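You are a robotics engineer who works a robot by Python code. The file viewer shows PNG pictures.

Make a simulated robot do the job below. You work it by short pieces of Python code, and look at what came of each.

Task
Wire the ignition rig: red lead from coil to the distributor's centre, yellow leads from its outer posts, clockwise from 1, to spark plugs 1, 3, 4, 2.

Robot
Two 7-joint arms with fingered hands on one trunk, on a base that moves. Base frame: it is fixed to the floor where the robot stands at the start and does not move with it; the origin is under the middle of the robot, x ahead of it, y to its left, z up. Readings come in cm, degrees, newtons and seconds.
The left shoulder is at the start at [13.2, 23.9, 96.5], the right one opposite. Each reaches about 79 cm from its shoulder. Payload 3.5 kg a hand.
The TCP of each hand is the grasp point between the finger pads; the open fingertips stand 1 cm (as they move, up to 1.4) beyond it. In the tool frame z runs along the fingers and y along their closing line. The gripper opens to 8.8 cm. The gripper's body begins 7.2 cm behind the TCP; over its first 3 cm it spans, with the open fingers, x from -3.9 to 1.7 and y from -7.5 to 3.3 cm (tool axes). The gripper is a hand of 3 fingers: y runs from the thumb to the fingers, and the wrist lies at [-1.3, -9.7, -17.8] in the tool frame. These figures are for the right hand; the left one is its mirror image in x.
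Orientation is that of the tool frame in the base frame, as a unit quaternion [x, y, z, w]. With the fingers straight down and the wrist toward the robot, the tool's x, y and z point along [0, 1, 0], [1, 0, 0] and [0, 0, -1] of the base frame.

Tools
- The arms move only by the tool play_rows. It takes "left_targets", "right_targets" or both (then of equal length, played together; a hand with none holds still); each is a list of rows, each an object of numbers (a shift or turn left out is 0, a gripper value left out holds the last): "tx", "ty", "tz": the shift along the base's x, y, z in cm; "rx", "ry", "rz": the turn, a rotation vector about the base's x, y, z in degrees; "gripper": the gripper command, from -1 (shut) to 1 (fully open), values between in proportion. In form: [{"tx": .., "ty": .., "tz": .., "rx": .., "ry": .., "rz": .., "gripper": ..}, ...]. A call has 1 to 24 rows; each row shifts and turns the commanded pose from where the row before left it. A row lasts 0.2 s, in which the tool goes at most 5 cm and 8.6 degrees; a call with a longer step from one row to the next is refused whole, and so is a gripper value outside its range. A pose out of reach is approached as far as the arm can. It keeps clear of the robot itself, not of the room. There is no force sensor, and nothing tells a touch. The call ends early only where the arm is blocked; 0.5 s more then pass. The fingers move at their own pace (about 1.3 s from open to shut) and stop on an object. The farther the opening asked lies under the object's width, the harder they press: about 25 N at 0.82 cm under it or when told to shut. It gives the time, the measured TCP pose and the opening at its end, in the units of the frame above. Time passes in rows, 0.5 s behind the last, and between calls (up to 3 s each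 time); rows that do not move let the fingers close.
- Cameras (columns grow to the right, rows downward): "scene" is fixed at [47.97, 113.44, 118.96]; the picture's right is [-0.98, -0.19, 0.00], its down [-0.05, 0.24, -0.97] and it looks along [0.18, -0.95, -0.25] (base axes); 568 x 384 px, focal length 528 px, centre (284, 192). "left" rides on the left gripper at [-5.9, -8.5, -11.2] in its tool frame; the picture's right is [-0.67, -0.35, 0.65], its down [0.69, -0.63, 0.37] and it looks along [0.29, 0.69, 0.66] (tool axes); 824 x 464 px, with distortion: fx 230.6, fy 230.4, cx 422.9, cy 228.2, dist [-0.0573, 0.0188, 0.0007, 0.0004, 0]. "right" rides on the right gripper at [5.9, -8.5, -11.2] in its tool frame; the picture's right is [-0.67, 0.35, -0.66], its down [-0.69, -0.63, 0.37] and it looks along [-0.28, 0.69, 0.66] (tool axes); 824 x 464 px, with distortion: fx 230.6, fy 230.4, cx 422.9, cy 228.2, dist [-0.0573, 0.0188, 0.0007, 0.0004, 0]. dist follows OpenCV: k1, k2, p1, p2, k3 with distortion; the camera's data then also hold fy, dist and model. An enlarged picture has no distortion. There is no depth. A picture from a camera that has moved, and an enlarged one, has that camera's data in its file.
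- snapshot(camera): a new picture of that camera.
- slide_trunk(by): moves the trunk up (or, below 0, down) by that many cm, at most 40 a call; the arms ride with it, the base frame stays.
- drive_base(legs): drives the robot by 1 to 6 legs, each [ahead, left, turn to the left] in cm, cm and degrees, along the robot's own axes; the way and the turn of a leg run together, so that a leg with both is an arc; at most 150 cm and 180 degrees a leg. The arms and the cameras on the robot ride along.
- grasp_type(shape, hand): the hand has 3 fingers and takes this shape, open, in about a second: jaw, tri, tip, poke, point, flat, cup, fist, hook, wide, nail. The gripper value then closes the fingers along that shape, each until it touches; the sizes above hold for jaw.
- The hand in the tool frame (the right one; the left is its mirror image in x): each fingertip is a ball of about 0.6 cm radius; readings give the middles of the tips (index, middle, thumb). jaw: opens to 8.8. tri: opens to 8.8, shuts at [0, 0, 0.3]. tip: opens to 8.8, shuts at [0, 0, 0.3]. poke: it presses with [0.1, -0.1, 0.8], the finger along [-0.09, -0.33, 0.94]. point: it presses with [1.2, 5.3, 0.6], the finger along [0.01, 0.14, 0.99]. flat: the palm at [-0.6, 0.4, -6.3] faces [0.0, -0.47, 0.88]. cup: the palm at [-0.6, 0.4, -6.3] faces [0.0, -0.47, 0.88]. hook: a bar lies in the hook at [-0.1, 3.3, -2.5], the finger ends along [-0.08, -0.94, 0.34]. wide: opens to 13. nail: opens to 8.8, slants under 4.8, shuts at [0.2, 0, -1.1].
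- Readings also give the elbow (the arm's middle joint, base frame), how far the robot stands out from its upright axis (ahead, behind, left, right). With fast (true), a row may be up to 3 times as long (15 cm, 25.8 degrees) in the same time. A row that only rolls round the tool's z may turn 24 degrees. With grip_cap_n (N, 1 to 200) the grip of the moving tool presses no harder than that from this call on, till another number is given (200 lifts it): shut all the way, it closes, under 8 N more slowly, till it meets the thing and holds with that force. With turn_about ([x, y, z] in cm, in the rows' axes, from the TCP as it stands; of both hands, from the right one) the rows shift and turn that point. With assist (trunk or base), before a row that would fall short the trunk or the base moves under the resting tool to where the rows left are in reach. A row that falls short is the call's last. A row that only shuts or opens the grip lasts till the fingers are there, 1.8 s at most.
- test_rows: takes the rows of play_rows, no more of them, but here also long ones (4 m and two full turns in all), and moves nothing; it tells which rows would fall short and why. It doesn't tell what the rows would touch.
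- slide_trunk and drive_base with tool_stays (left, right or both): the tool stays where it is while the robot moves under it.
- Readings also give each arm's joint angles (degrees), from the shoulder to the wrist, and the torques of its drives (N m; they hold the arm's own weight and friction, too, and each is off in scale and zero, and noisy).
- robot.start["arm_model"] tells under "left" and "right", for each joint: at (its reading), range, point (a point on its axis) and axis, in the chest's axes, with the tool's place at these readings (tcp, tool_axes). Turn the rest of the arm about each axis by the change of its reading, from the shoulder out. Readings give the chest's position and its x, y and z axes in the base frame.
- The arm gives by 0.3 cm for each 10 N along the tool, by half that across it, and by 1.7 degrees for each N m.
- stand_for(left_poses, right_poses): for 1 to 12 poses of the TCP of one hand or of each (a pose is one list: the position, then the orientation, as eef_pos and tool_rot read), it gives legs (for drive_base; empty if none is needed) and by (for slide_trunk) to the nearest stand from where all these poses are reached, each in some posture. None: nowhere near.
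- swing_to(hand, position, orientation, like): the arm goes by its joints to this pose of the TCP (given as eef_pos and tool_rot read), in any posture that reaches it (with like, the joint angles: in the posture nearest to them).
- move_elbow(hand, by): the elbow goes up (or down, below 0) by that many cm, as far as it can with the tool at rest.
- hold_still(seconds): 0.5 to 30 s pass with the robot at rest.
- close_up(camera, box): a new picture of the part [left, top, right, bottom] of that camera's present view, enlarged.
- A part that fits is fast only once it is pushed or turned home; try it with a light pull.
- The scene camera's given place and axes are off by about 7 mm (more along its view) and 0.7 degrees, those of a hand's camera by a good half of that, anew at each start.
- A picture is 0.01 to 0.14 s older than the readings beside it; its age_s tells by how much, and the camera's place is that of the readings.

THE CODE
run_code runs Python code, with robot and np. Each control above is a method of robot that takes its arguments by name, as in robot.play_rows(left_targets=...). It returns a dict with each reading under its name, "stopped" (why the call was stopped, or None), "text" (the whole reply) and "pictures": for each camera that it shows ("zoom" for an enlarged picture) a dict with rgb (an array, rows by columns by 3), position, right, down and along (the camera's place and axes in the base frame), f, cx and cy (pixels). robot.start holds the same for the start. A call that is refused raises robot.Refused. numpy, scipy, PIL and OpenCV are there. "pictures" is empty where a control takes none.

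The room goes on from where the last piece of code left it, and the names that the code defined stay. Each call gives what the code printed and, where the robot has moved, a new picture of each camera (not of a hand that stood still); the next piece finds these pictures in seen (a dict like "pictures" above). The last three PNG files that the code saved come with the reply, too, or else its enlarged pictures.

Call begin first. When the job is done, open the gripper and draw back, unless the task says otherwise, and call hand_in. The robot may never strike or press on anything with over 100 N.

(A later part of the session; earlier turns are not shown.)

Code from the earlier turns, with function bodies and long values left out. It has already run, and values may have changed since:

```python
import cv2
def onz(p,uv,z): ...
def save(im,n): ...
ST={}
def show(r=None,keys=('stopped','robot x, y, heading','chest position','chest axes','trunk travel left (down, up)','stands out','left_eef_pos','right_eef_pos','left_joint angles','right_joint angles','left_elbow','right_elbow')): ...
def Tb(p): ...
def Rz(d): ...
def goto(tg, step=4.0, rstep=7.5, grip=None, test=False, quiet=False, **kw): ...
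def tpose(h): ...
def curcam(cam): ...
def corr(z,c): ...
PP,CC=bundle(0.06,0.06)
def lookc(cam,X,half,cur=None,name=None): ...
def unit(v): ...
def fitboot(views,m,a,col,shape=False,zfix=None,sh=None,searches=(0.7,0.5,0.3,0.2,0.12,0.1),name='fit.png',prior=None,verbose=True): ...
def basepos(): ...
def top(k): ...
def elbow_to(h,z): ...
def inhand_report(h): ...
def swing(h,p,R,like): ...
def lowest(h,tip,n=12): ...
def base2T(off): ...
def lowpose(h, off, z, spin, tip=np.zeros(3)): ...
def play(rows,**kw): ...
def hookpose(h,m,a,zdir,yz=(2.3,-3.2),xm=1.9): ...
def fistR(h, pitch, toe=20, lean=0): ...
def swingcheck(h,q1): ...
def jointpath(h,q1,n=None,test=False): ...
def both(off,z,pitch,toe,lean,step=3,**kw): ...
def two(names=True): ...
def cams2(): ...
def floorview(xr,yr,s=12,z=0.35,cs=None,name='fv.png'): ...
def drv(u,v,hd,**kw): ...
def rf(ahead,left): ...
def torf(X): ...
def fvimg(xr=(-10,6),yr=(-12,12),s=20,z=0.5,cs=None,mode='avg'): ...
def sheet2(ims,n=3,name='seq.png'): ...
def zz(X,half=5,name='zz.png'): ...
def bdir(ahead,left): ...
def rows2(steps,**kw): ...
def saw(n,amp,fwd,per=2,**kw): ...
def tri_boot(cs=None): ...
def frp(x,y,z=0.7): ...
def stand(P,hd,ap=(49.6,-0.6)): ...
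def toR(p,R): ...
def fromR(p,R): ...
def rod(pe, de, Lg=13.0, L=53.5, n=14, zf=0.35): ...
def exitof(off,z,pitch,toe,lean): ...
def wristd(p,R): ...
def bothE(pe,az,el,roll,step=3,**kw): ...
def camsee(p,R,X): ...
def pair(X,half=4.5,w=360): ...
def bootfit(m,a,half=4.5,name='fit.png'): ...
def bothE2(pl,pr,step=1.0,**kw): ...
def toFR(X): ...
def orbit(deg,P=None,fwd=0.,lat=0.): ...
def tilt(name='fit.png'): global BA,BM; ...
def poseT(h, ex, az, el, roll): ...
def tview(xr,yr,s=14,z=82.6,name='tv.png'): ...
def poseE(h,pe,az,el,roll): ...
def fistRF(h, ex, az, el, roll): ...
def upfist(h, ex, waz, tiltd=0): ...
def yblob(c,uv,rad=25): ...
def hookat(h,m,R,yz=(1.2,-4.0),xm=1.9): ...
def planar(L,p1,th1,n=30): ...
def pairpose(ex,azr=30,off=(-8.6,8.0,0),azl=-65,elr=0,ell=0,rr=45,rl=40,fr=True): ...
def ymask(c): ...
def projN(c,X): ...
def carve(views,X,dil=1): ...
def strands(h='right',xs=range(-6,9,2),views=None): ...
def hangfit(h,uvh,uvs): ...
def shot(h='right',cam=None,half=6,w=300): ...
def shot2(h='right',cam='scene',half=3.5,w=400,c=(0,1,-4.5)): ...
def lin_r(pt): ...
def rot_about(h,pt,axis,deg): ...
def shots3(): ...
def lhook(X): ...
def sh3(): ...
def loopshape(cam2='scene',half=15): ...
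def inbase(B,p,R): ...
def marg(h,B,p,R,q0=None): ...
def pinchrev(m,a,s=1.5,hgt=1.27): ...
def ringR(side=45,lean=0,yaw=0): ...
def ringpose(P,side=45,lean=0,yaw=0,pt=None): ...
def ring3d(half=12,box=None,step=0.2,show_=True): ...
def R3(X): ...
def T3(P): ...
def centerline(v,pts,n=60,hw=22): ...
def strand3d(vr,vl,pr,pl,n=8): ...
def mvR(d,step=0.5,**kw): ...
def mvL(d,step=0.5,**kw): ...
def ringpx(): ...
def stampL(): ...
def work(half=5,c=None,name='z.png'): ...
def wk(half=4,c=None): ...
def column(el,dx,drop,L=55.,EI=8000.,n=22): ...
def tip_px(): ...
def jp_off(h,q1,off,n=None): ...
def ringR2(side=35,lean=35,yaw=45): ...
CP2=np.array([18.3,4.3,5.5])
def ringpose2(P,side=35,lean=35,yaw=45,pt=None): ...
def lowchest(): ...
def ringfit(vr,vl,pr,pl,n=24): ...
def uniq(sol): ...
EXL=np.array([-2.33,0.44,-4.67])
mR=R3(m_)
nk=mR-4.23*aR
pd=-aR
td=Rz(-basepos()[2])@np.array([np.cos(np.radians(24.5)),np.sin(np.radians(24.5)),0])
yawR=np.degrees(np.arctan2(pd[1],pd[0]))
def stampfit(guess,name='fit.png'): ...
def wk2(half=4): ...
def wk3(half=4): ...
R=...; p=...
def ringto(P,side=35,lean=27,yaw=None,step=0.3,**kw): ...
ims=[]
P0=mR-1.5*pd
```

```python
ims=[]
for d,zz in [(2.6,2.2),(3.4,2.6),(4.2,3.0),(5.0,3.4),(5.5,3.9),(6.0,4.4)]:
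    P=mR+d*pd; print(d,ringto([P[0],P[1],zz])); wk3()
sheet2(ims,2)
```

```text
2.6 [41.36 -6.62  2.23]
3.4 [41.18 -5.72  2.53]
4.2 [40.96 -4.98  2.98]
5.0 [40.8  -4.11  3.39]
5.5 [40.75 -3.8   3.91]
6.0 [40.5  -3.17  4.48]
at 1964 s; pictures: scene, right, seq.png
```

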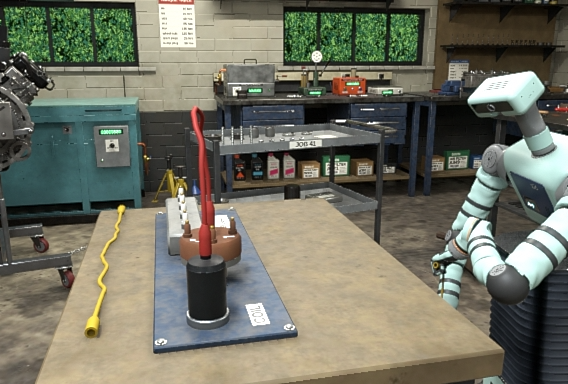

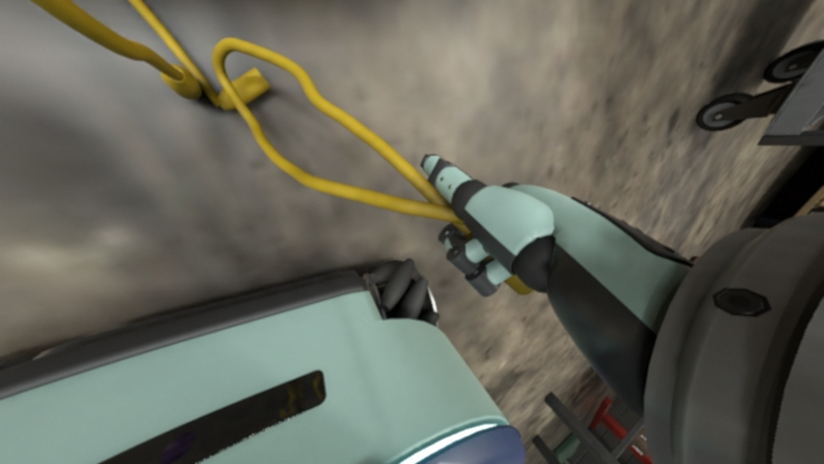

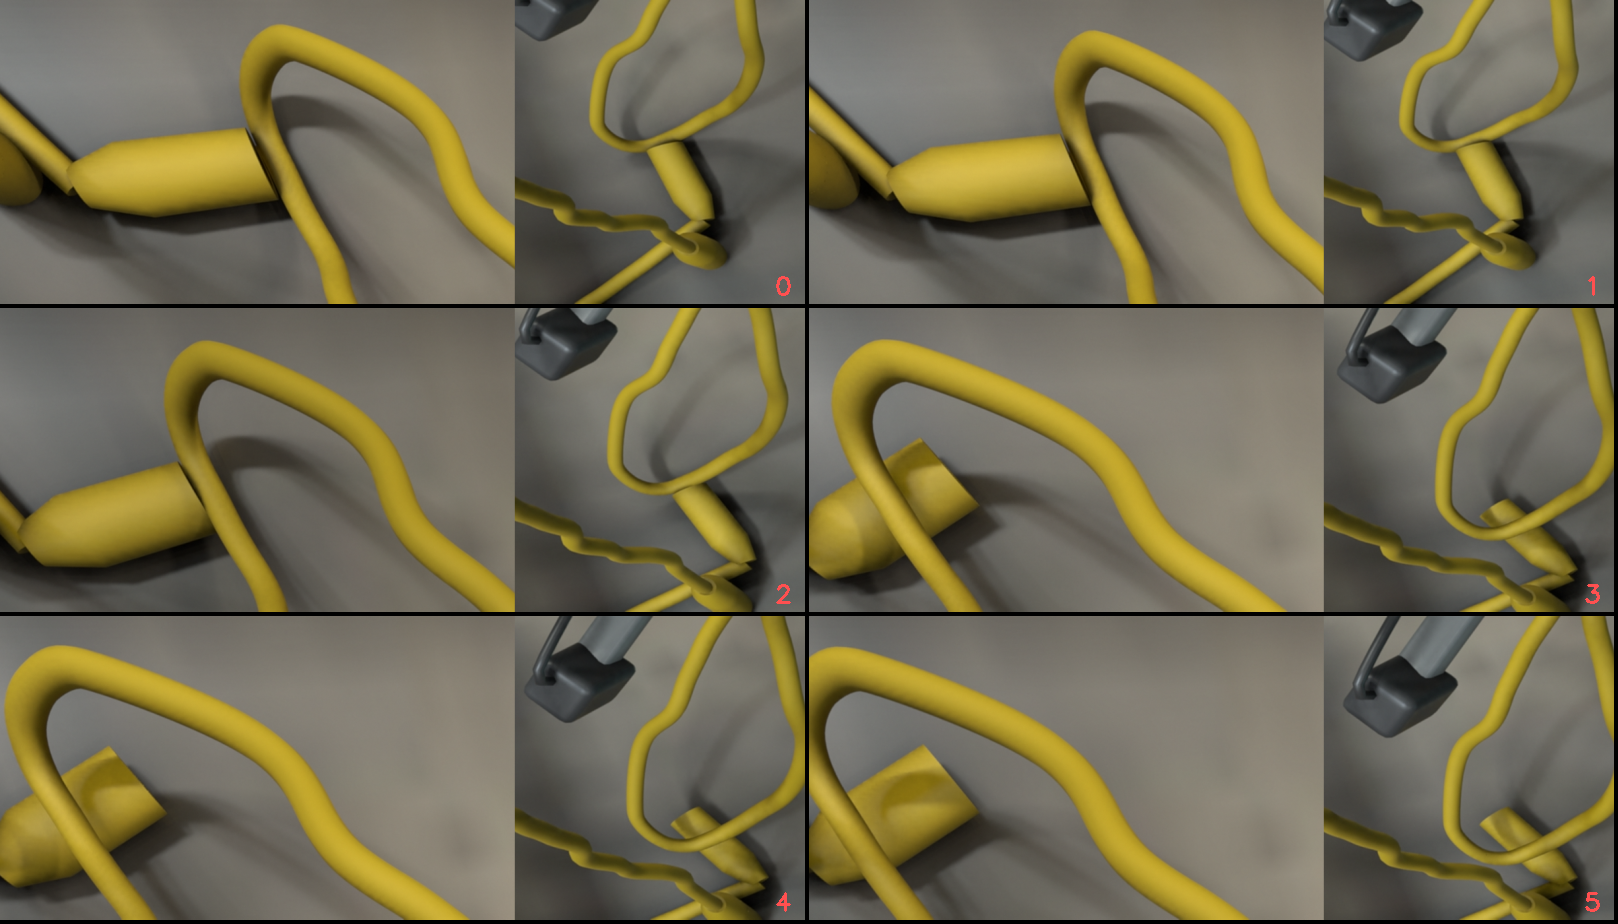

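```python
mvL([0,0,5],step=0.5); mvL([2,5,0],step=0.5)
P=mR+2*pd; ringto([P[0],P[1],4.5],step=1)
def refit(m,a,zfix=0.85,name='fit.png',half=4.5):
    M=Rz(basepos()[2]); z=lookc('right',T3(np.array(m)-2*np.array(a)),half)
    m_,a_=fitboot([z],T3(m),M@np.array(a,float),'y',zfix=zfix,searches=(1.0,0.7,0.5,0.3,0.2,0.12,0.1),name=name,verbose=False)
    m=R3(m_); a=M.T@a_; print('mouth',m,'axis',a,'neck',m-4.23*a); return m,a
cr=corr(curcam('right'),CC['right']); z=lookc('right',T3(mR+4*pd),5); save(z['rgb'],'z.png')
```

```text
at 1971 s; pictures: scene, right, left, z.png
```

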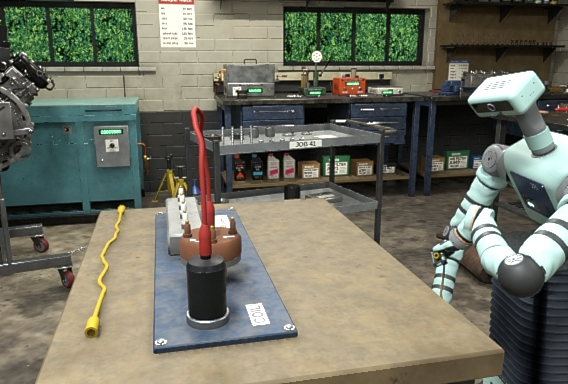

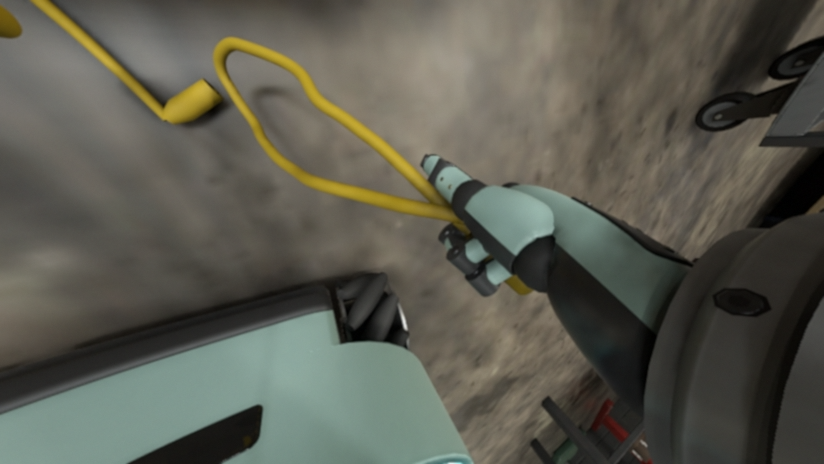

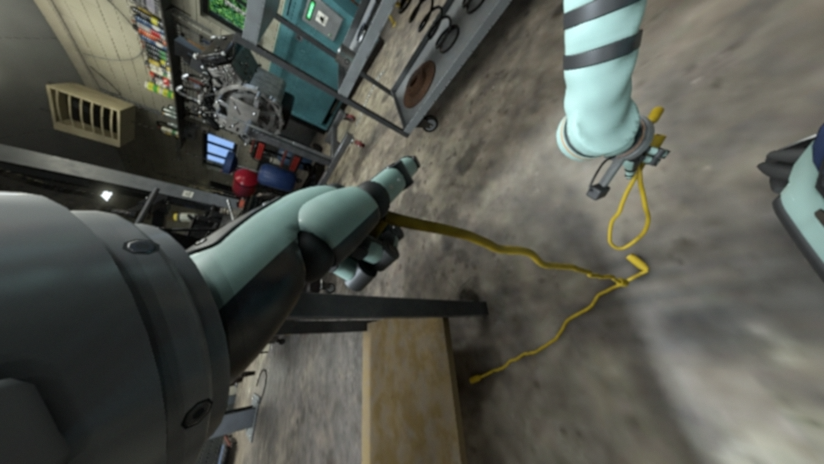

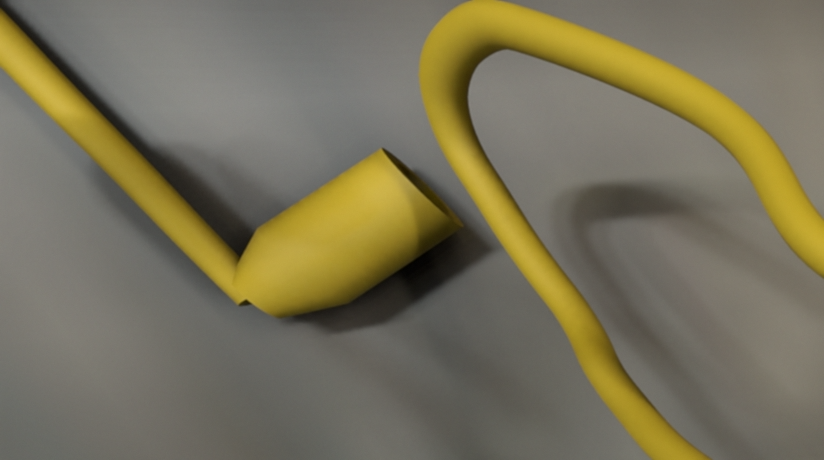

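```python
m0=R3(Tb(onz(z,(420,190),0.85))); n0=R3(Tb(onz(z,(243,295),0.85))); print(m0,n0,np.linalg.norm(m0-n0))
zl=lookc('left',T3((m0+n0)/2),4)
M=Rz(basepos()[2])
m_,a_=fitboot([z,zl],T3(m0),M@unit(m0-n0),'y',searches=(1.0,0.7,0.5,0.3,0.2,0.12,0.1)); print(R3(m_),M.T@a_)
save(zl['rgb'],'z.png')
```

```text
[41.58 -6.11  0.85] [39.43 -2.45  0.85] 4.250307644410903
mouth [  8.93 -49.27   0.39] axis [0.401, -0.912, -0.093] n [76, 77] med 0.020 sd [0.005, 0.004, 0.029, 0.002, 0.009] 
[41.68 -6.14  0.39] [ 0.54 -0.84 -0.09]
at 1975 s; pictures: fit.png, z.png
```

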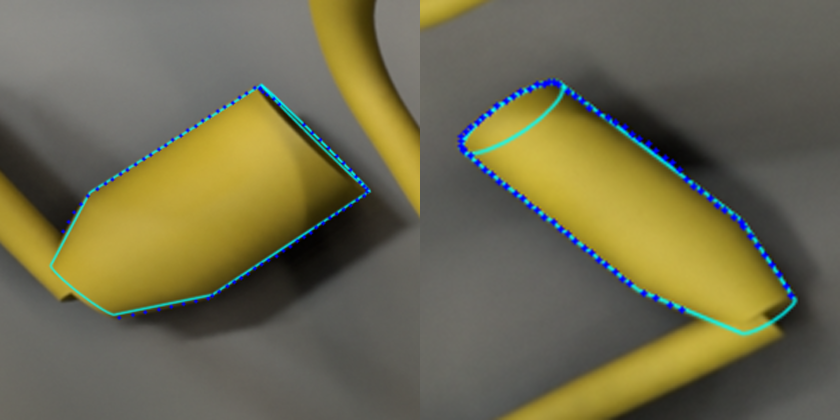

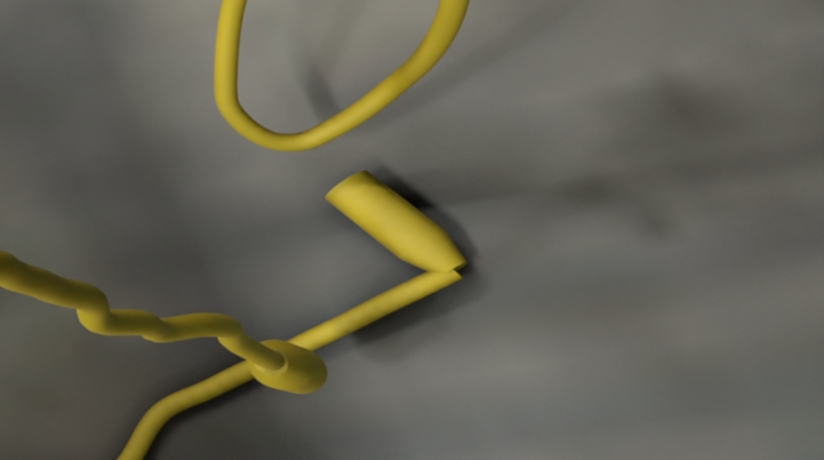

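```python
mR,aR=refit(m0,unit(m0-n0),name=None); pd=-aR; nk=mR+4.23*pd
ims=[]
def wk4(c=None,half=3.6):
    c=T3([nk[0]+0.8,nk[1]-1.3,1.3] if c is None else c); a=lookc('right',c,half); b=lookc('left',c,half)
    ims.append(cv2.resize(np.hstack([a['rgb'][:,20:800],b['rgb'][:,190:630]]),None,fx=0.66,fy=0.66,interpolation=cv2.INTER_AREA)); return a,b
yawR=115
P=mR+4.1*pd+np.array([-0.3,-0.15,0])
print(ringto([P[0],P[1],5.0],lean=18,step=0.7)); robot.hold_still(seconds=1); wk4()
print(ringto([P[0],P[1],4.0],lean=18)); wk4()
sheet2(ims,2); print(ST['right_joint angles'])
```

```text
mouth [41.59 -6.17  0.85] axis [ 0.53 -0.85  0.  ] neck [39.33 -2.6   0.85]
[39.26 -3.04  4.84]
[39.09 -2.75  4.14]
[48.0, 18.2, -76.6, 56.5, 57.2, -82.5, 134.6]
at 1980 s; pictures: scene, right, seq.png
```

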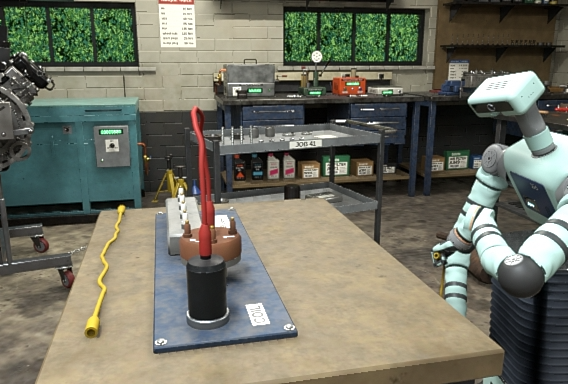

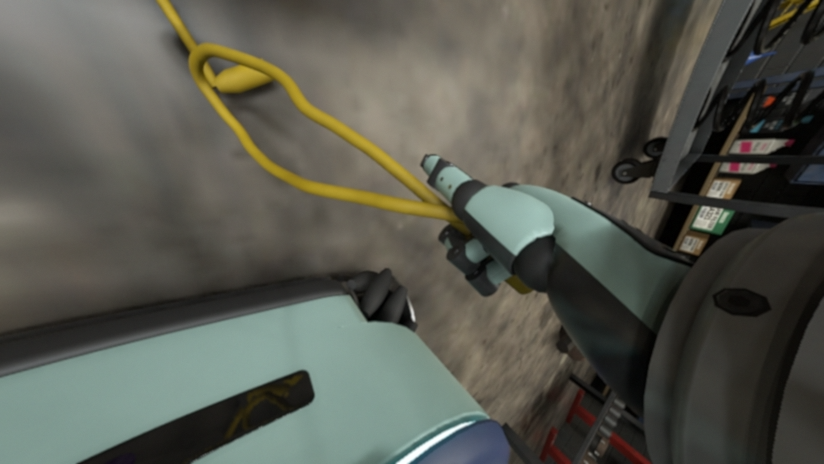

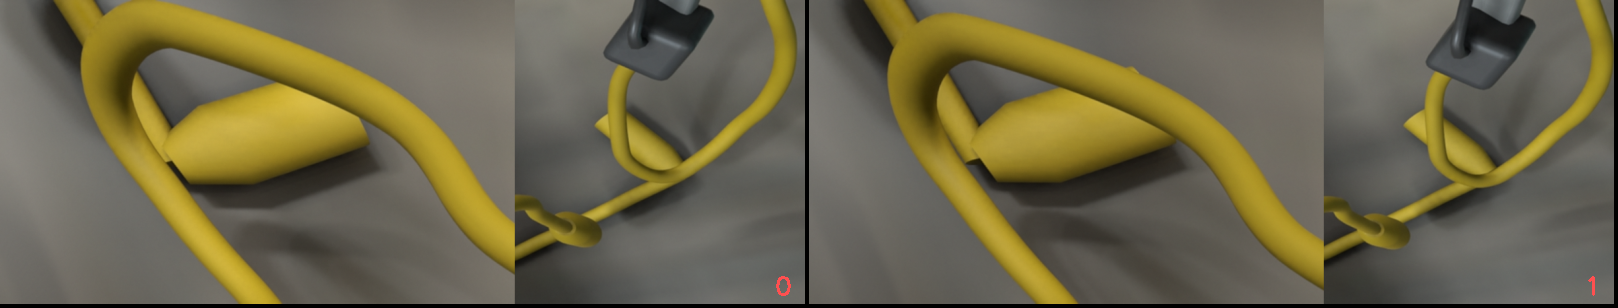

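```python
ims=[]
P=mR+3.4*pd+np.array([0.0,0.0,0])
for zz in [3.8,3.2,2.7,2.2,1.7,1.2]:
    print(ringto([P[0],P[1],zz],lean=18)); wk4()
sheet2(ims,2)
```

```text
[39.9  -3.38  3.62]
[39.76 -3.15  3.29]
[39.59 -3.27  2.61]
[39.83 -3.34  2.17]
[39.82 -3.49  1.94]
[39.94 -3.41  0.94]
at 1988 s; pictures: scene, right, seq.png
```

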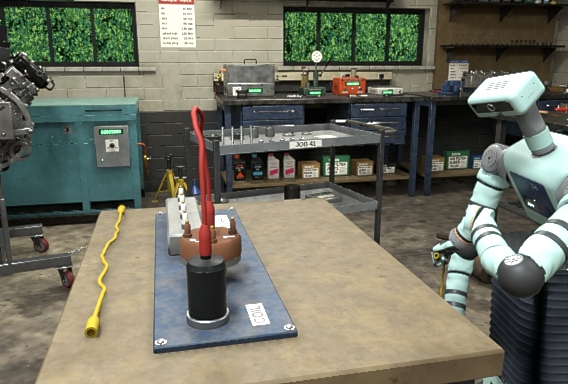

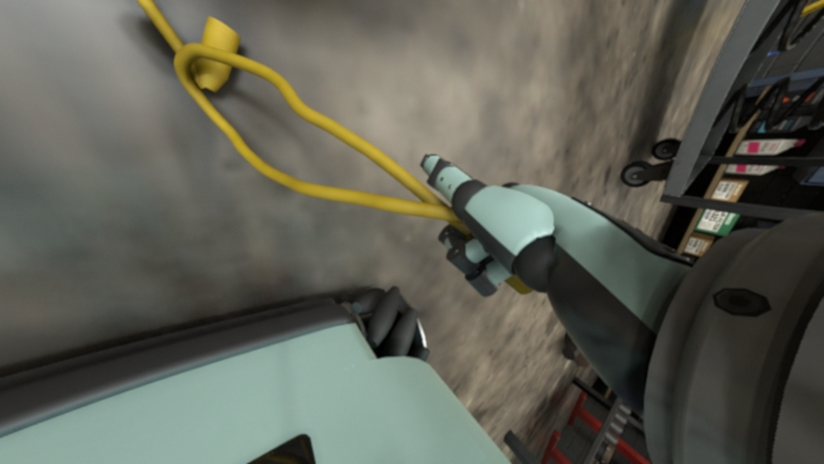

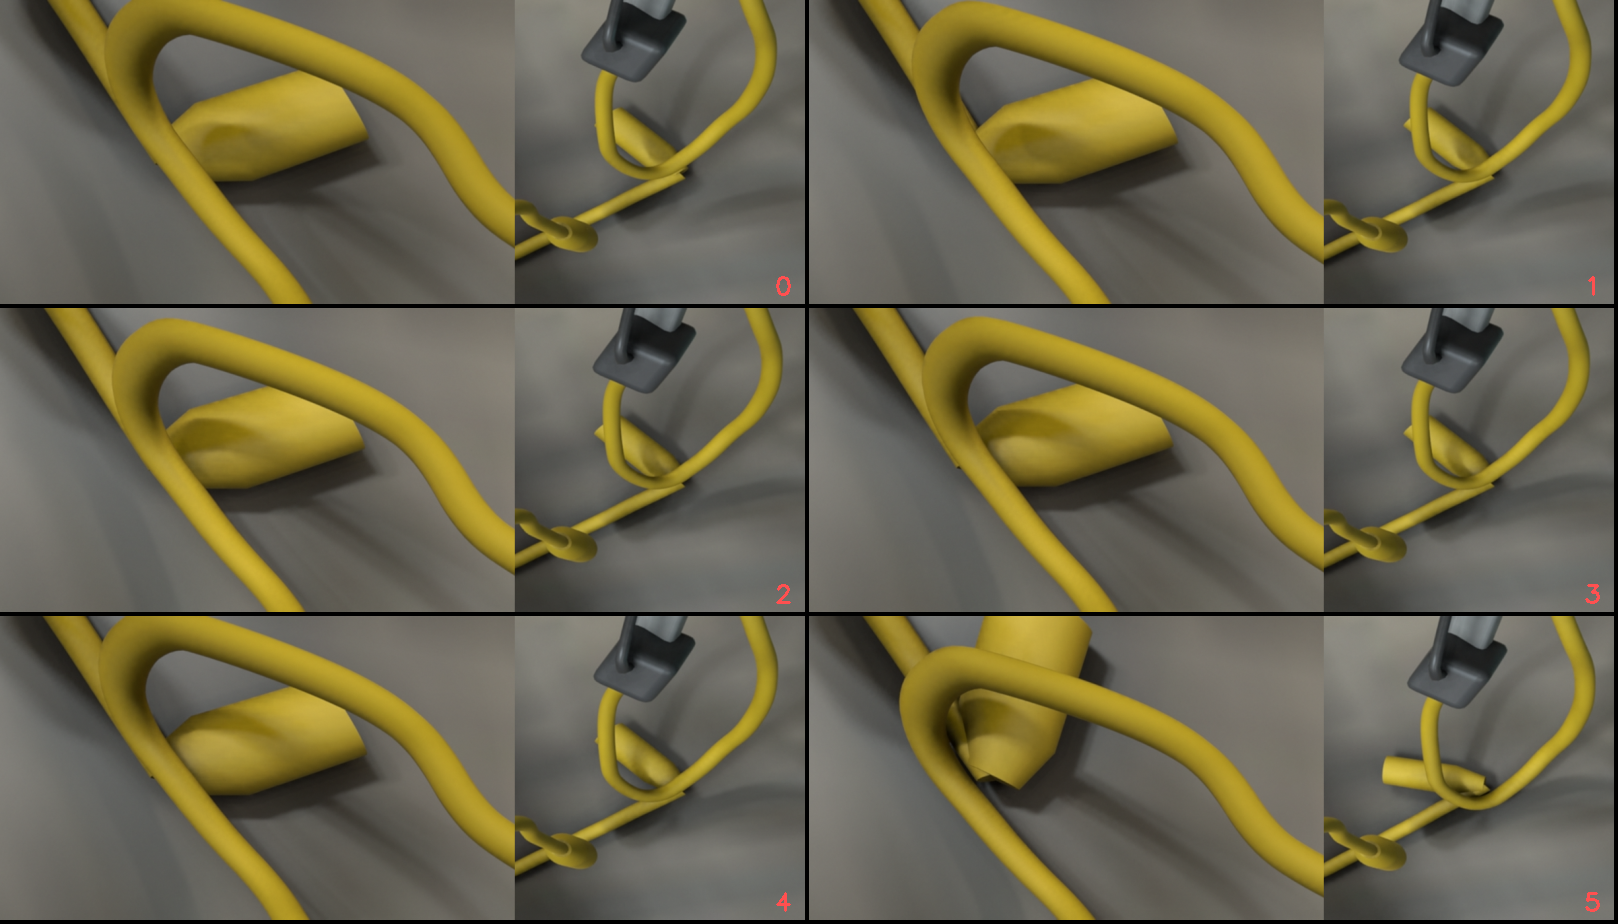

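```python
p,R=tpose('right'); P=R3(p+R@CP2)
print(ringto([P[0],P[1],4.5],lean=18)); print(ringto([41,-8,5],lean=25,step=0.8))
mvL([0,0,8],step=1); robot.hold_still(seconds=1)
z=lookc('right',T3([41.5,-2.5,1]),4.5); zl=lookc('left',T3([42,-2.5,1]),4)
save(np.hstack([z['rgb'],zl['rgb']]),'z.png')
```

```text
[39.76 -3.37  4.6 ]
[41.11 -7.87  5.01]
at 1996 s; pictures: scene, right, left, z.png
```

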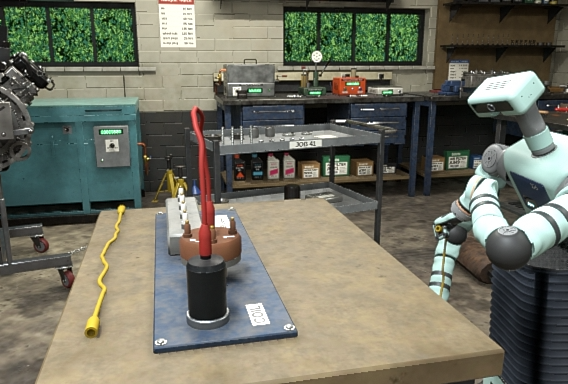

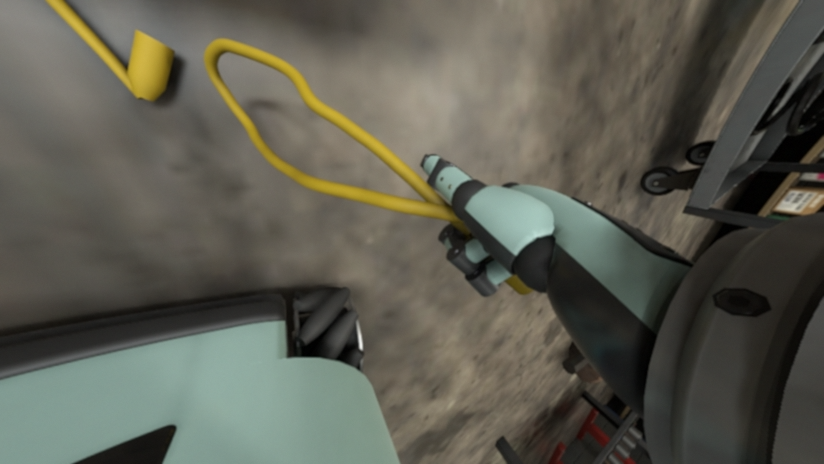

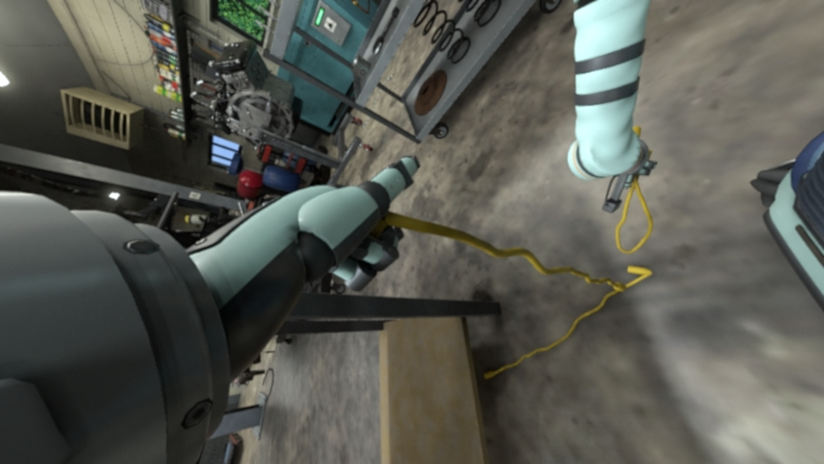

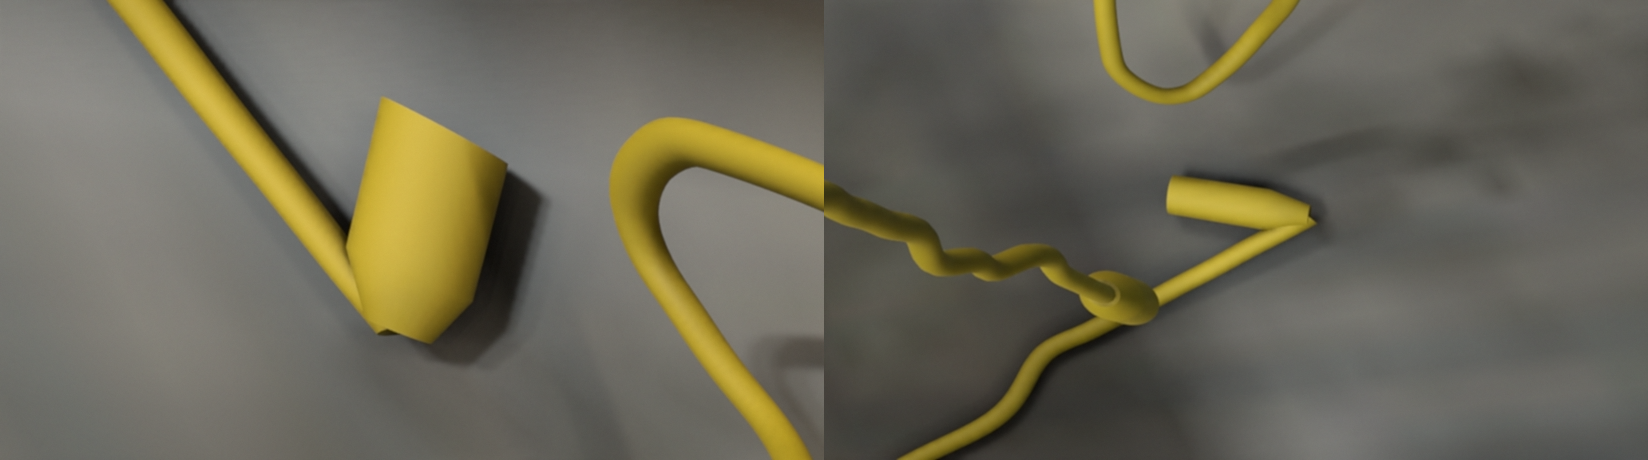

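```python
m0=R3(Tb(onz(z,(445,128),0.85))); n0=R3(Tb(onz(z,(398,335),0.85)))
mR,aR=refit(m0,unit(m0-n0),name='fit.png'); nk=mR-4.23*aR
t1=R3(Tb(onz(z,(170,45),0.7))); print('tail pt',t1,np.degrees(np.arctan2(*(t1-nk)[[1,0]])),'boot hd',np.degrees(np.arctan2(aR[1],aR[0])))
cl2=corr(curcam('left'),CC['left'])
tailpts=[R3(Tb(onz(cl2,uv,0.4))) for uv in [(606,297),(583,316),(564,341),(545,348),(520,361),(500,374),(486,376)]]
print(np.round(tailpts,1)); print(np.round([T3(t) for t in tailpts],1))
ims=[]; yawR=100
nrm=np.array([-aR[1],aR[0],0]); Q=mR-0.8*aR
P=Q-2.0*nrm; print(ringto([P[0],P[1],4],lean=25,step=0.8)); print(ringto([P[0],P[1],2.2],lean=25))
cc=[nk[0]+2.5,nk[1]-0.5,1.2]
wk4(cc,4)
for d in [-0.8,0.0,0.8]:
    P=Q+d*nrm; print(ringto([P[0],P[1],2.2],lean=25)); wk4(cc,4)
sheet2(ims,2)
```

```text
mouth [43.34 -4.21  0.85] axis [ 0.95 -0.32 -0.  ] neck [39.33 -2.85  0.86]
tail pt [43.57 -0.73  0.7 ] 26.633250161393295 boot hd -18.76345262253641
[[49.6  2.5  0.4]
 [55.8  7.4  0.4]
 [61.8 14.2  0.4]
 [67.4 16.6  0.4]
 [75.8 21.3  0.4]
 [83.4 26.4  0.4]
 [89.1 28.   0.4]]
[[ 18.1 -42.    0.4]
 [ 25.1 -38.2   0.4]
 [ 32.  -32.4   0.4]
 [ 38.  -30.9   0.4]
 [ 47.  -27.6   0.4]
 [ 55.3 -23.9   0.4]
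 [ 61.2 -23.1   0.4]]
[41.93 -5.83  4.06]
[41.83 -5.85  2.13]
[42.26 -4.62  2.35]
[42.66 -4.04  2.05]
[42.85 -3.44  2.3 ]
at 2004 s; pictures: scene, right, fit.png, seq.png
```

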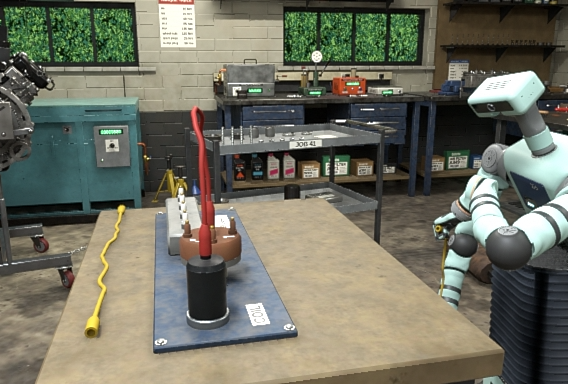

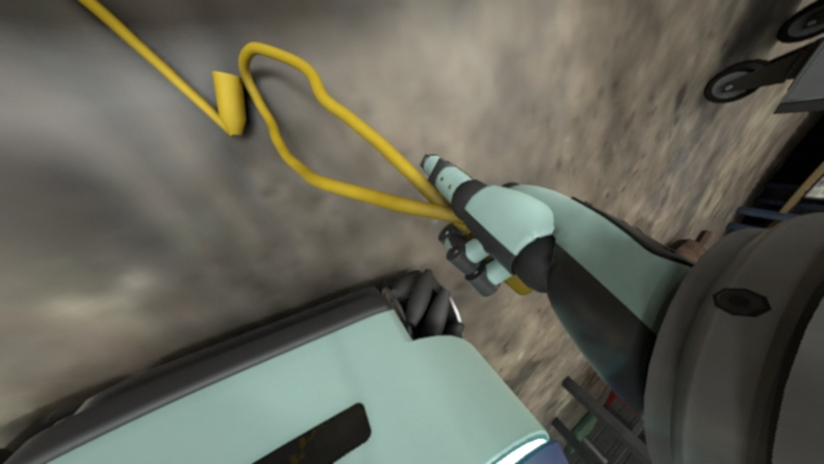

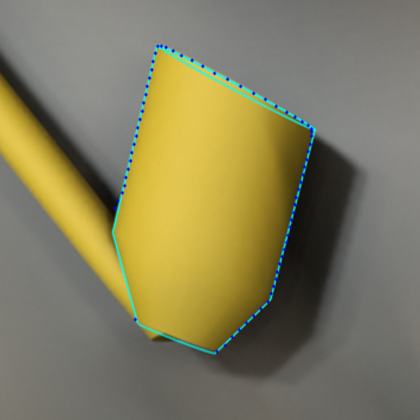

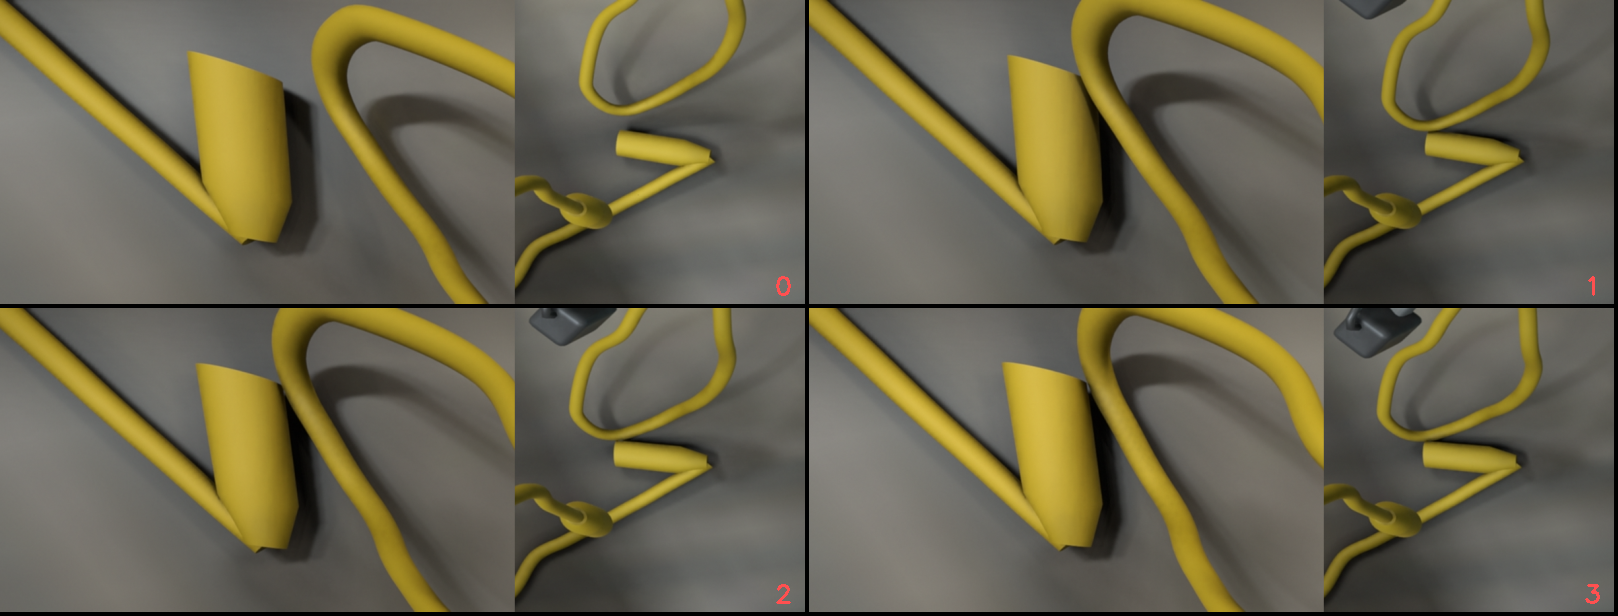

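```python
ims=[]
for d,zz in [(1.5,2.3),(2.2,2.45)]:
    P=Q+d*nrm; print(ringto([P[0],P[1],zz],lean=25)); wk4(cc,4)
P=Q-1.5*nrm; print(ringto([P[0],P[1],2.6],lean=25,step=0.6)); a,b=wk4(cc,4)
sheet2(ims,2)
```

```text
[43.13 -2.39  2.17]
[43.32 -1.87  2.53]
[41.81 -5.2   2.53]
at 2008 s; pictures: scene, right, seq.png
```

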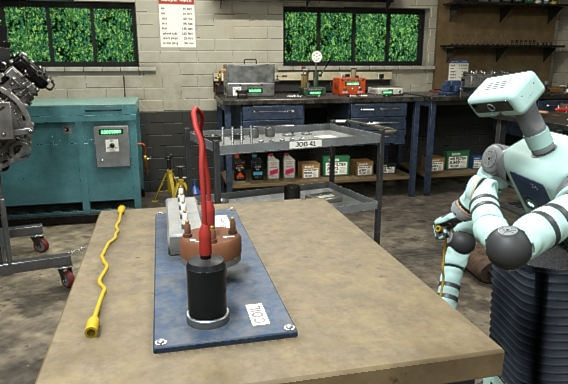

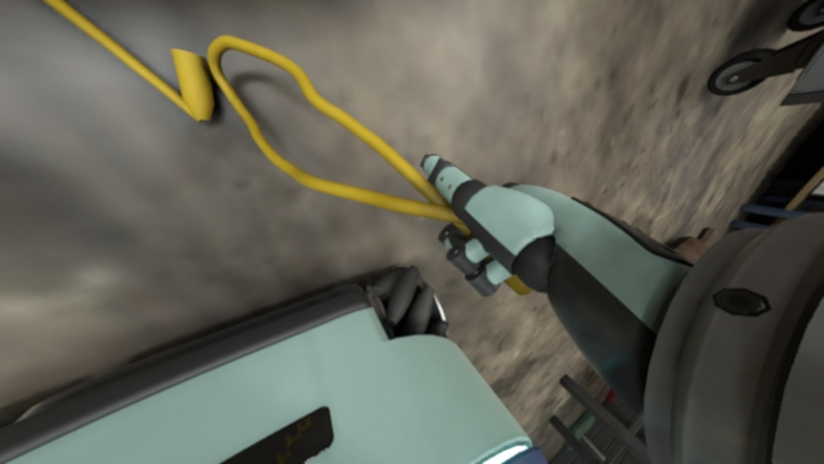

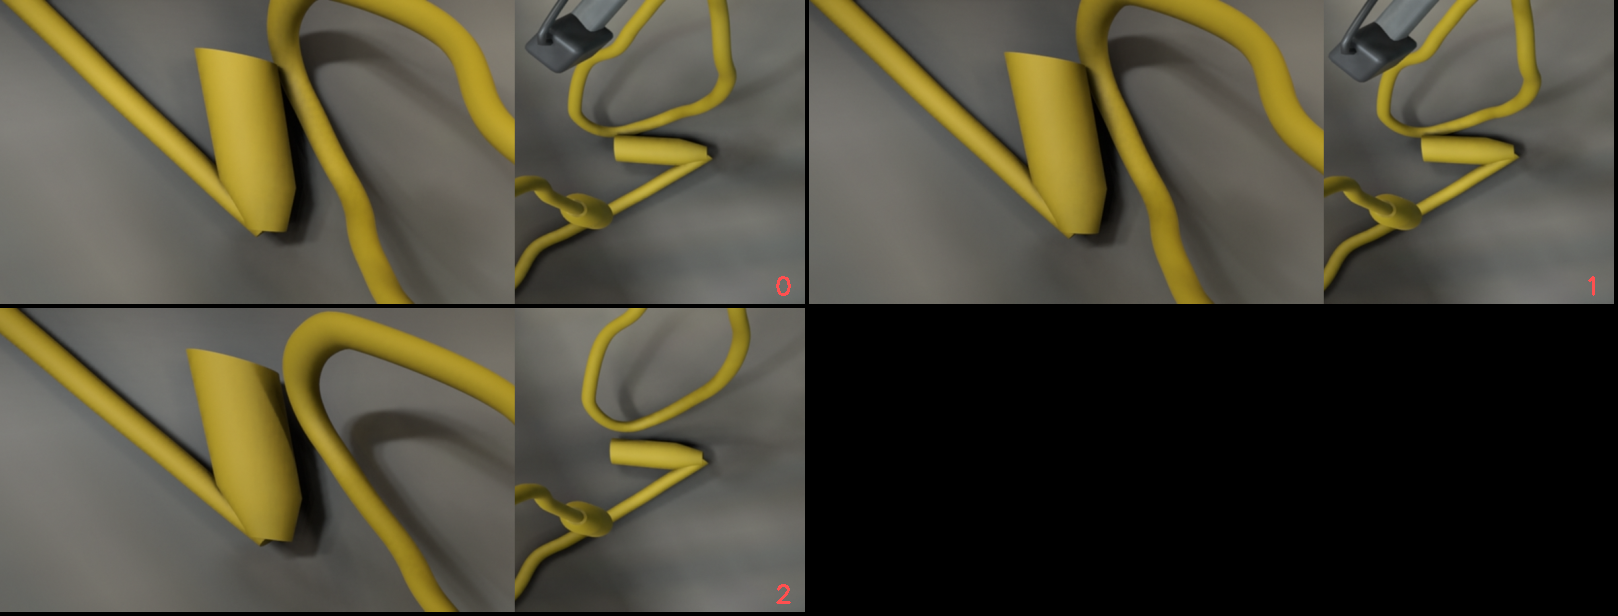

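```python
mR,aR=refit(mR+np.array([0,0.6,0]),unit(aR+np.array([0,0.12,0])),name=None); nk=mR-4.23*aR
NK=T3(nk); AT=Rz(basepos()[2])@aR; print('neck table',NK,'boot hd',np.degrees(np.arctan2(AT[1],AT[0])))
print(ringto([41.8,-6,9],lean=25,step=1))
print(ringto([43,-33,12],lean=25,yaw=60,step=2),ST['right_joint angles'])
pl,Rl=fistRF('left',[50,2,72],-145,-10,-40); goto({'left':(pl,Rl)},step=1.5,rstep=3)
jointpath('left',[147,41,-107,126,111,-103,158],n=30)
elbow_to('left',103)
show()
```

```text
mouth [43.69 -4.22  0.85] axis [ 0.97 -0.22 -0.  ] neck [39.57 -3.27  0.86]
neck table [  7.3  -46.1    0.86] boot hd -22.16780849412883
[41.99 -6.16  9.04]
[ 43.03 -32.87  11.95] [27.0, 58.4, -54.9, 84.2, 80.5, -60.2, 139.9]
left at [ 20.93 -40.87  67.5 ] err [-0.07 -0.13 -0.32] rot err 0.45 q [ 91.  54. -55. 131.  80. -94.  64.] elb [18. -5. 80.] w 0.0
end [ 19.11 -38.82  69.77] dist other [61, 59, 58, 57, 58, 59, 62]
left [131.4, 43.6, -91.0, 126.3, 116.6, -125.1, 166.0] [ 20.69 -15.96  96.1 ]
elbow None [ 17.44 -18.4  103.09] [147.8, 41.1, -107.6, 126.2, 110.9, -101.7, 157.5]
stopped None
robot x, y, heading [-14.07, -45.97, 14.3]
chest position [-1.71, -42.24, 88.66]
chest axes [[0.8324, 0.213, -0.5117], [-0.2474, 0.9689, 0.0007], [0.4959, 0.126, 0.8592]]
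trunk travel left (down, up) [-0.2, 45.2]
stands out [56.3, 26.1, 32.5, 54.4]
left_eef_pos [33.04, -28.04, 69.66]
right_eef_pos [21.2, -69.84, 24.78]
left_joint angles [147.8, 41.1, -107.6, 126.2, 110.9, -101.7, 157.5]
right_joint angles [27.0, 58.4, -55.0, 84.3, 80.2, -60.4, 140.8]
left_elbow [23.33, -9.92, 103.09]
right_elbow [17.16, -86.22, 67.46]
at 2023 s; pictures: scene, right, left, 2965_zoom.png
```

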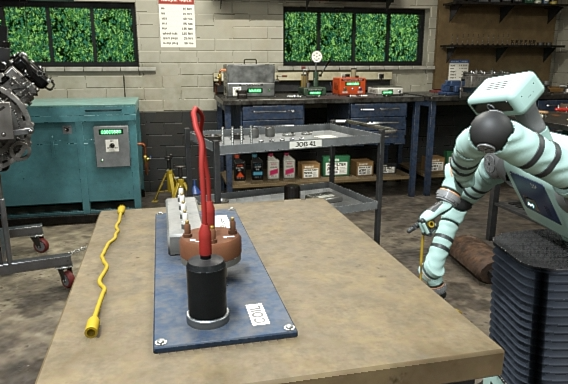

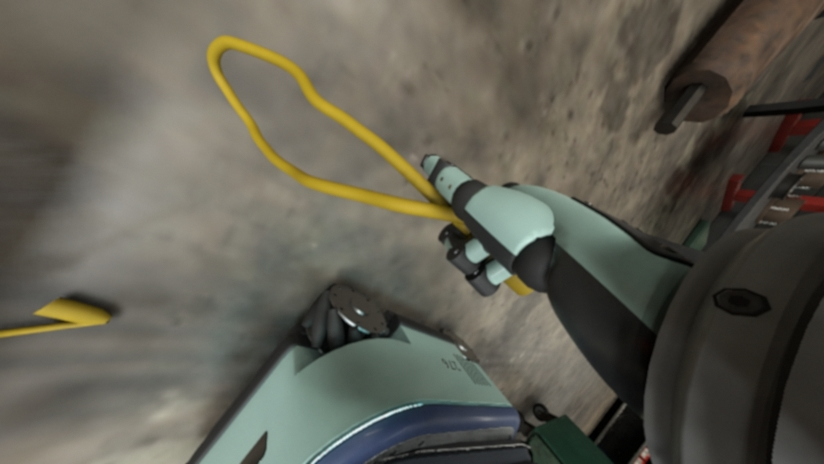

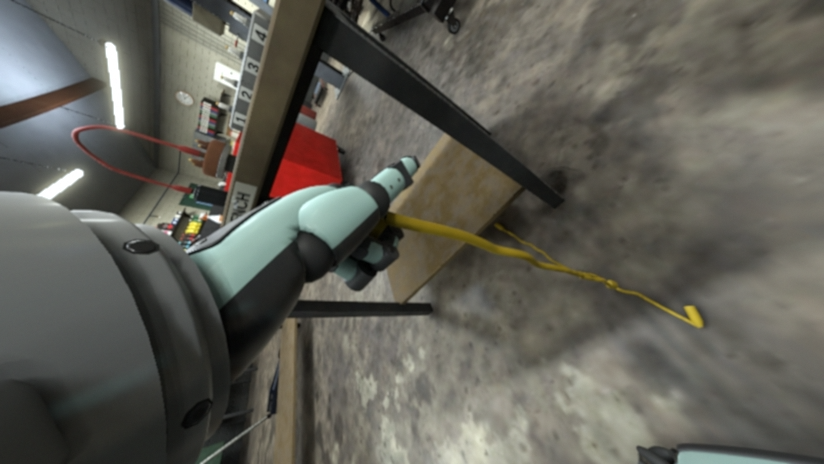

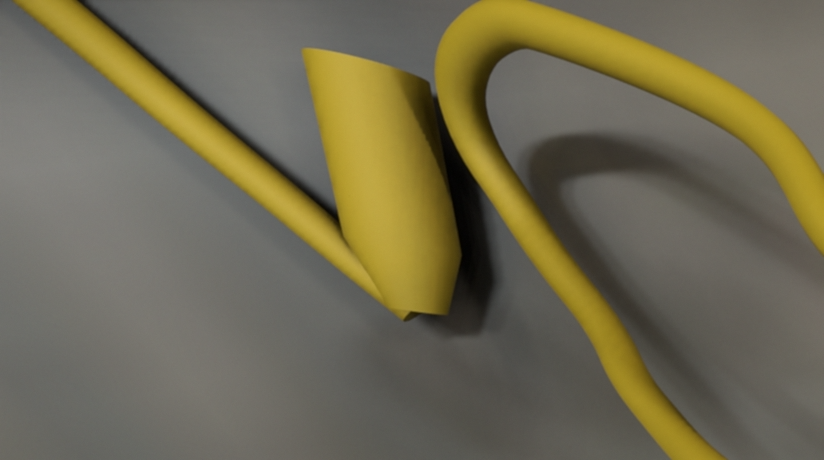

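```python
pl,Rl=fistRF('left',[48,-6,79],-82,-10,-40); goto({'left':(pl,Rl)},step=1.5,rstep=3)
print('elbow R',R3(Tb(ST['left_elbow'])))
r=drv(-28,2,-35)
hh=-48; B=NK[:2]-(Rz(hh)@np.array([42,-33,0]))[:2]; print(B)
el=R3(Tb(ST['left_elbow'])); print('elbow at stand',(Rz(hh)@el)+np.r_[B,0])
r=drv(B[0],B[1],hh)
print(R3(NK)); show()
```

```text
left at [ 14.62 -47.12  74.73] err [-0.09 -0.09 -0.09] rot err 0.20 q [ 156.   29. -100.  117.  122. -103.  154.] elb [ 14. -25. 107.] w 0.0
elbow R [ 43.13  18.86 106.76]
base [-27.4   3.2 -35.2] None
[3.72 7.19]
elbow at stand [ 45.83 -12.68 106.46]
base [  3.2   7.4 -48.4] None
[ 42.78 -32.45   0.86]
stopped None
robot x, y, heading [-0.06, 8.08, -24.9]
chest position [11.59, 2.62, 88.6]
chest axes [[0.7818, -0.358, -0.5106], [0.4172, 0.9088, 0.0016], [0.4634, -0.2143, 0.8598]]
trunk travel left (down, up) [-0.2, 45.2]
stands out [52.6, 25.2, 29.0, 54.5]
left_eef_pos [41.24, -14.79, 74.84]
right_eef_pos [12.27, -33.13, 24.87]
left_joint angles [156.8, 29.0, -100.3, 117.6, 121.7, -102.8, 154.0]
right_joint angles [27.0, 58.5, -54.9, 84.3, 80.2, -60.4, 140.8]
left_elbow [46.7, 6.67, 106.49]
right_elbow [-1.24, -43.33, 67.74]
at 2033 s; pictures: scene, right, left
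```

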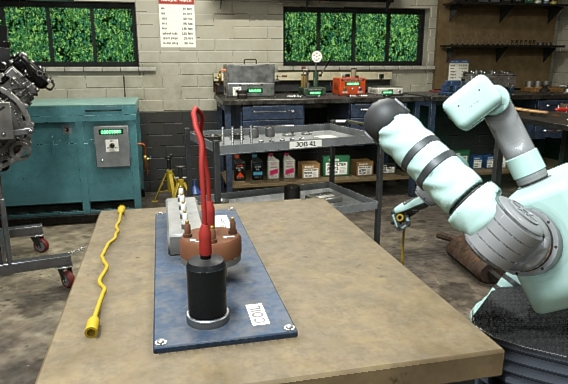

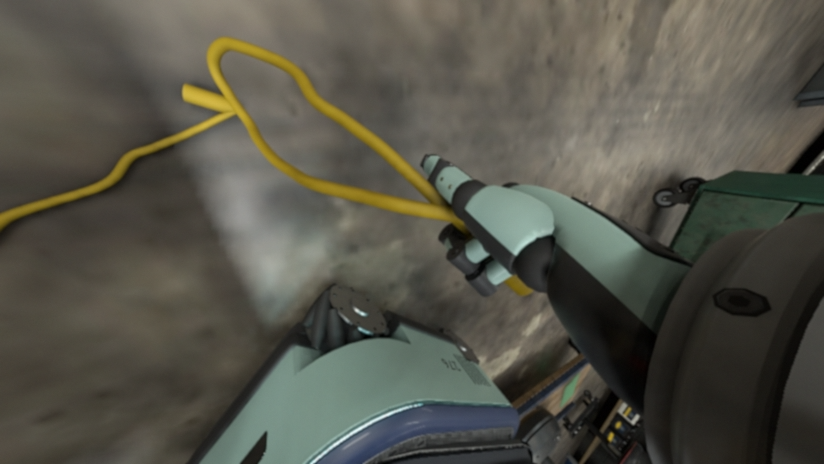

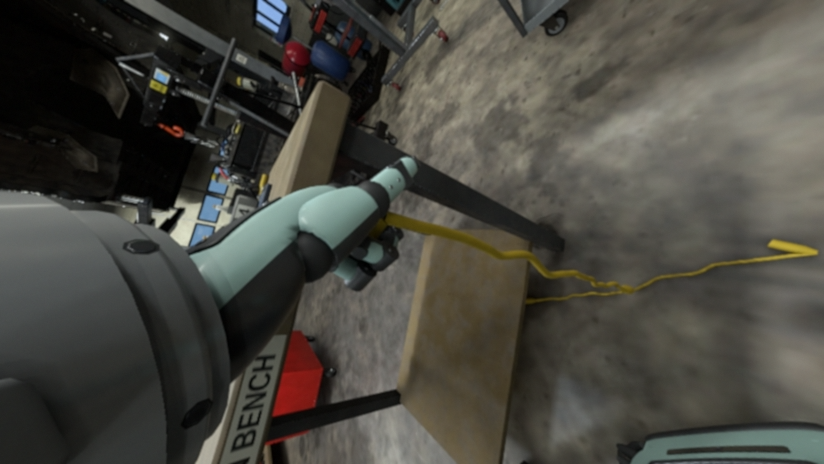

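```python
pl,Rl=fistRF('left',[48,-8,79],-82,12,-40); goto({'left':(pl,Rl)},step=1.5,rstep=3)
nk=R3(NK); aR=Rz(-basepos()[2])@AT; mR=nk+4.23*aR
yawR=55; pd=np.array([np.cos(np.radians(50)),np.sin(np.radians(50)),0])
P=nk-3*pd
print(ringto([P[0],P[1],4],lean=27,step=1),ST['right_joint angles'])
mR,aR=refit(mR,aR); nk=mR-4.23*aR
ims=[]; a,b=wk4(nk+[0,0,0.3],4.5); save(np.hstack([a['rgb'],b['rgb']]),'z.png')
```

```text
left at [ 29.57 -32.43  74.01] err [ 0.08 -0.    0.05] rot err 0.36 q [150.  35. -97. 126.  99. -92. 167.] elb [ 49. -12. 104.] w 0.0
[ 40.68 -34.78   4.  ] [26.9, 43.6, -53.4, 57.4, 83.5, -48.8, 121.7]
mouth [ 46.65 -30.42   0.85] axis [ 0.9   0.44 -0.  ] neck [ 42.85 -32.28   0.85]
at 2043 s; pictures: scene, right, left, fit.png, z.png
```

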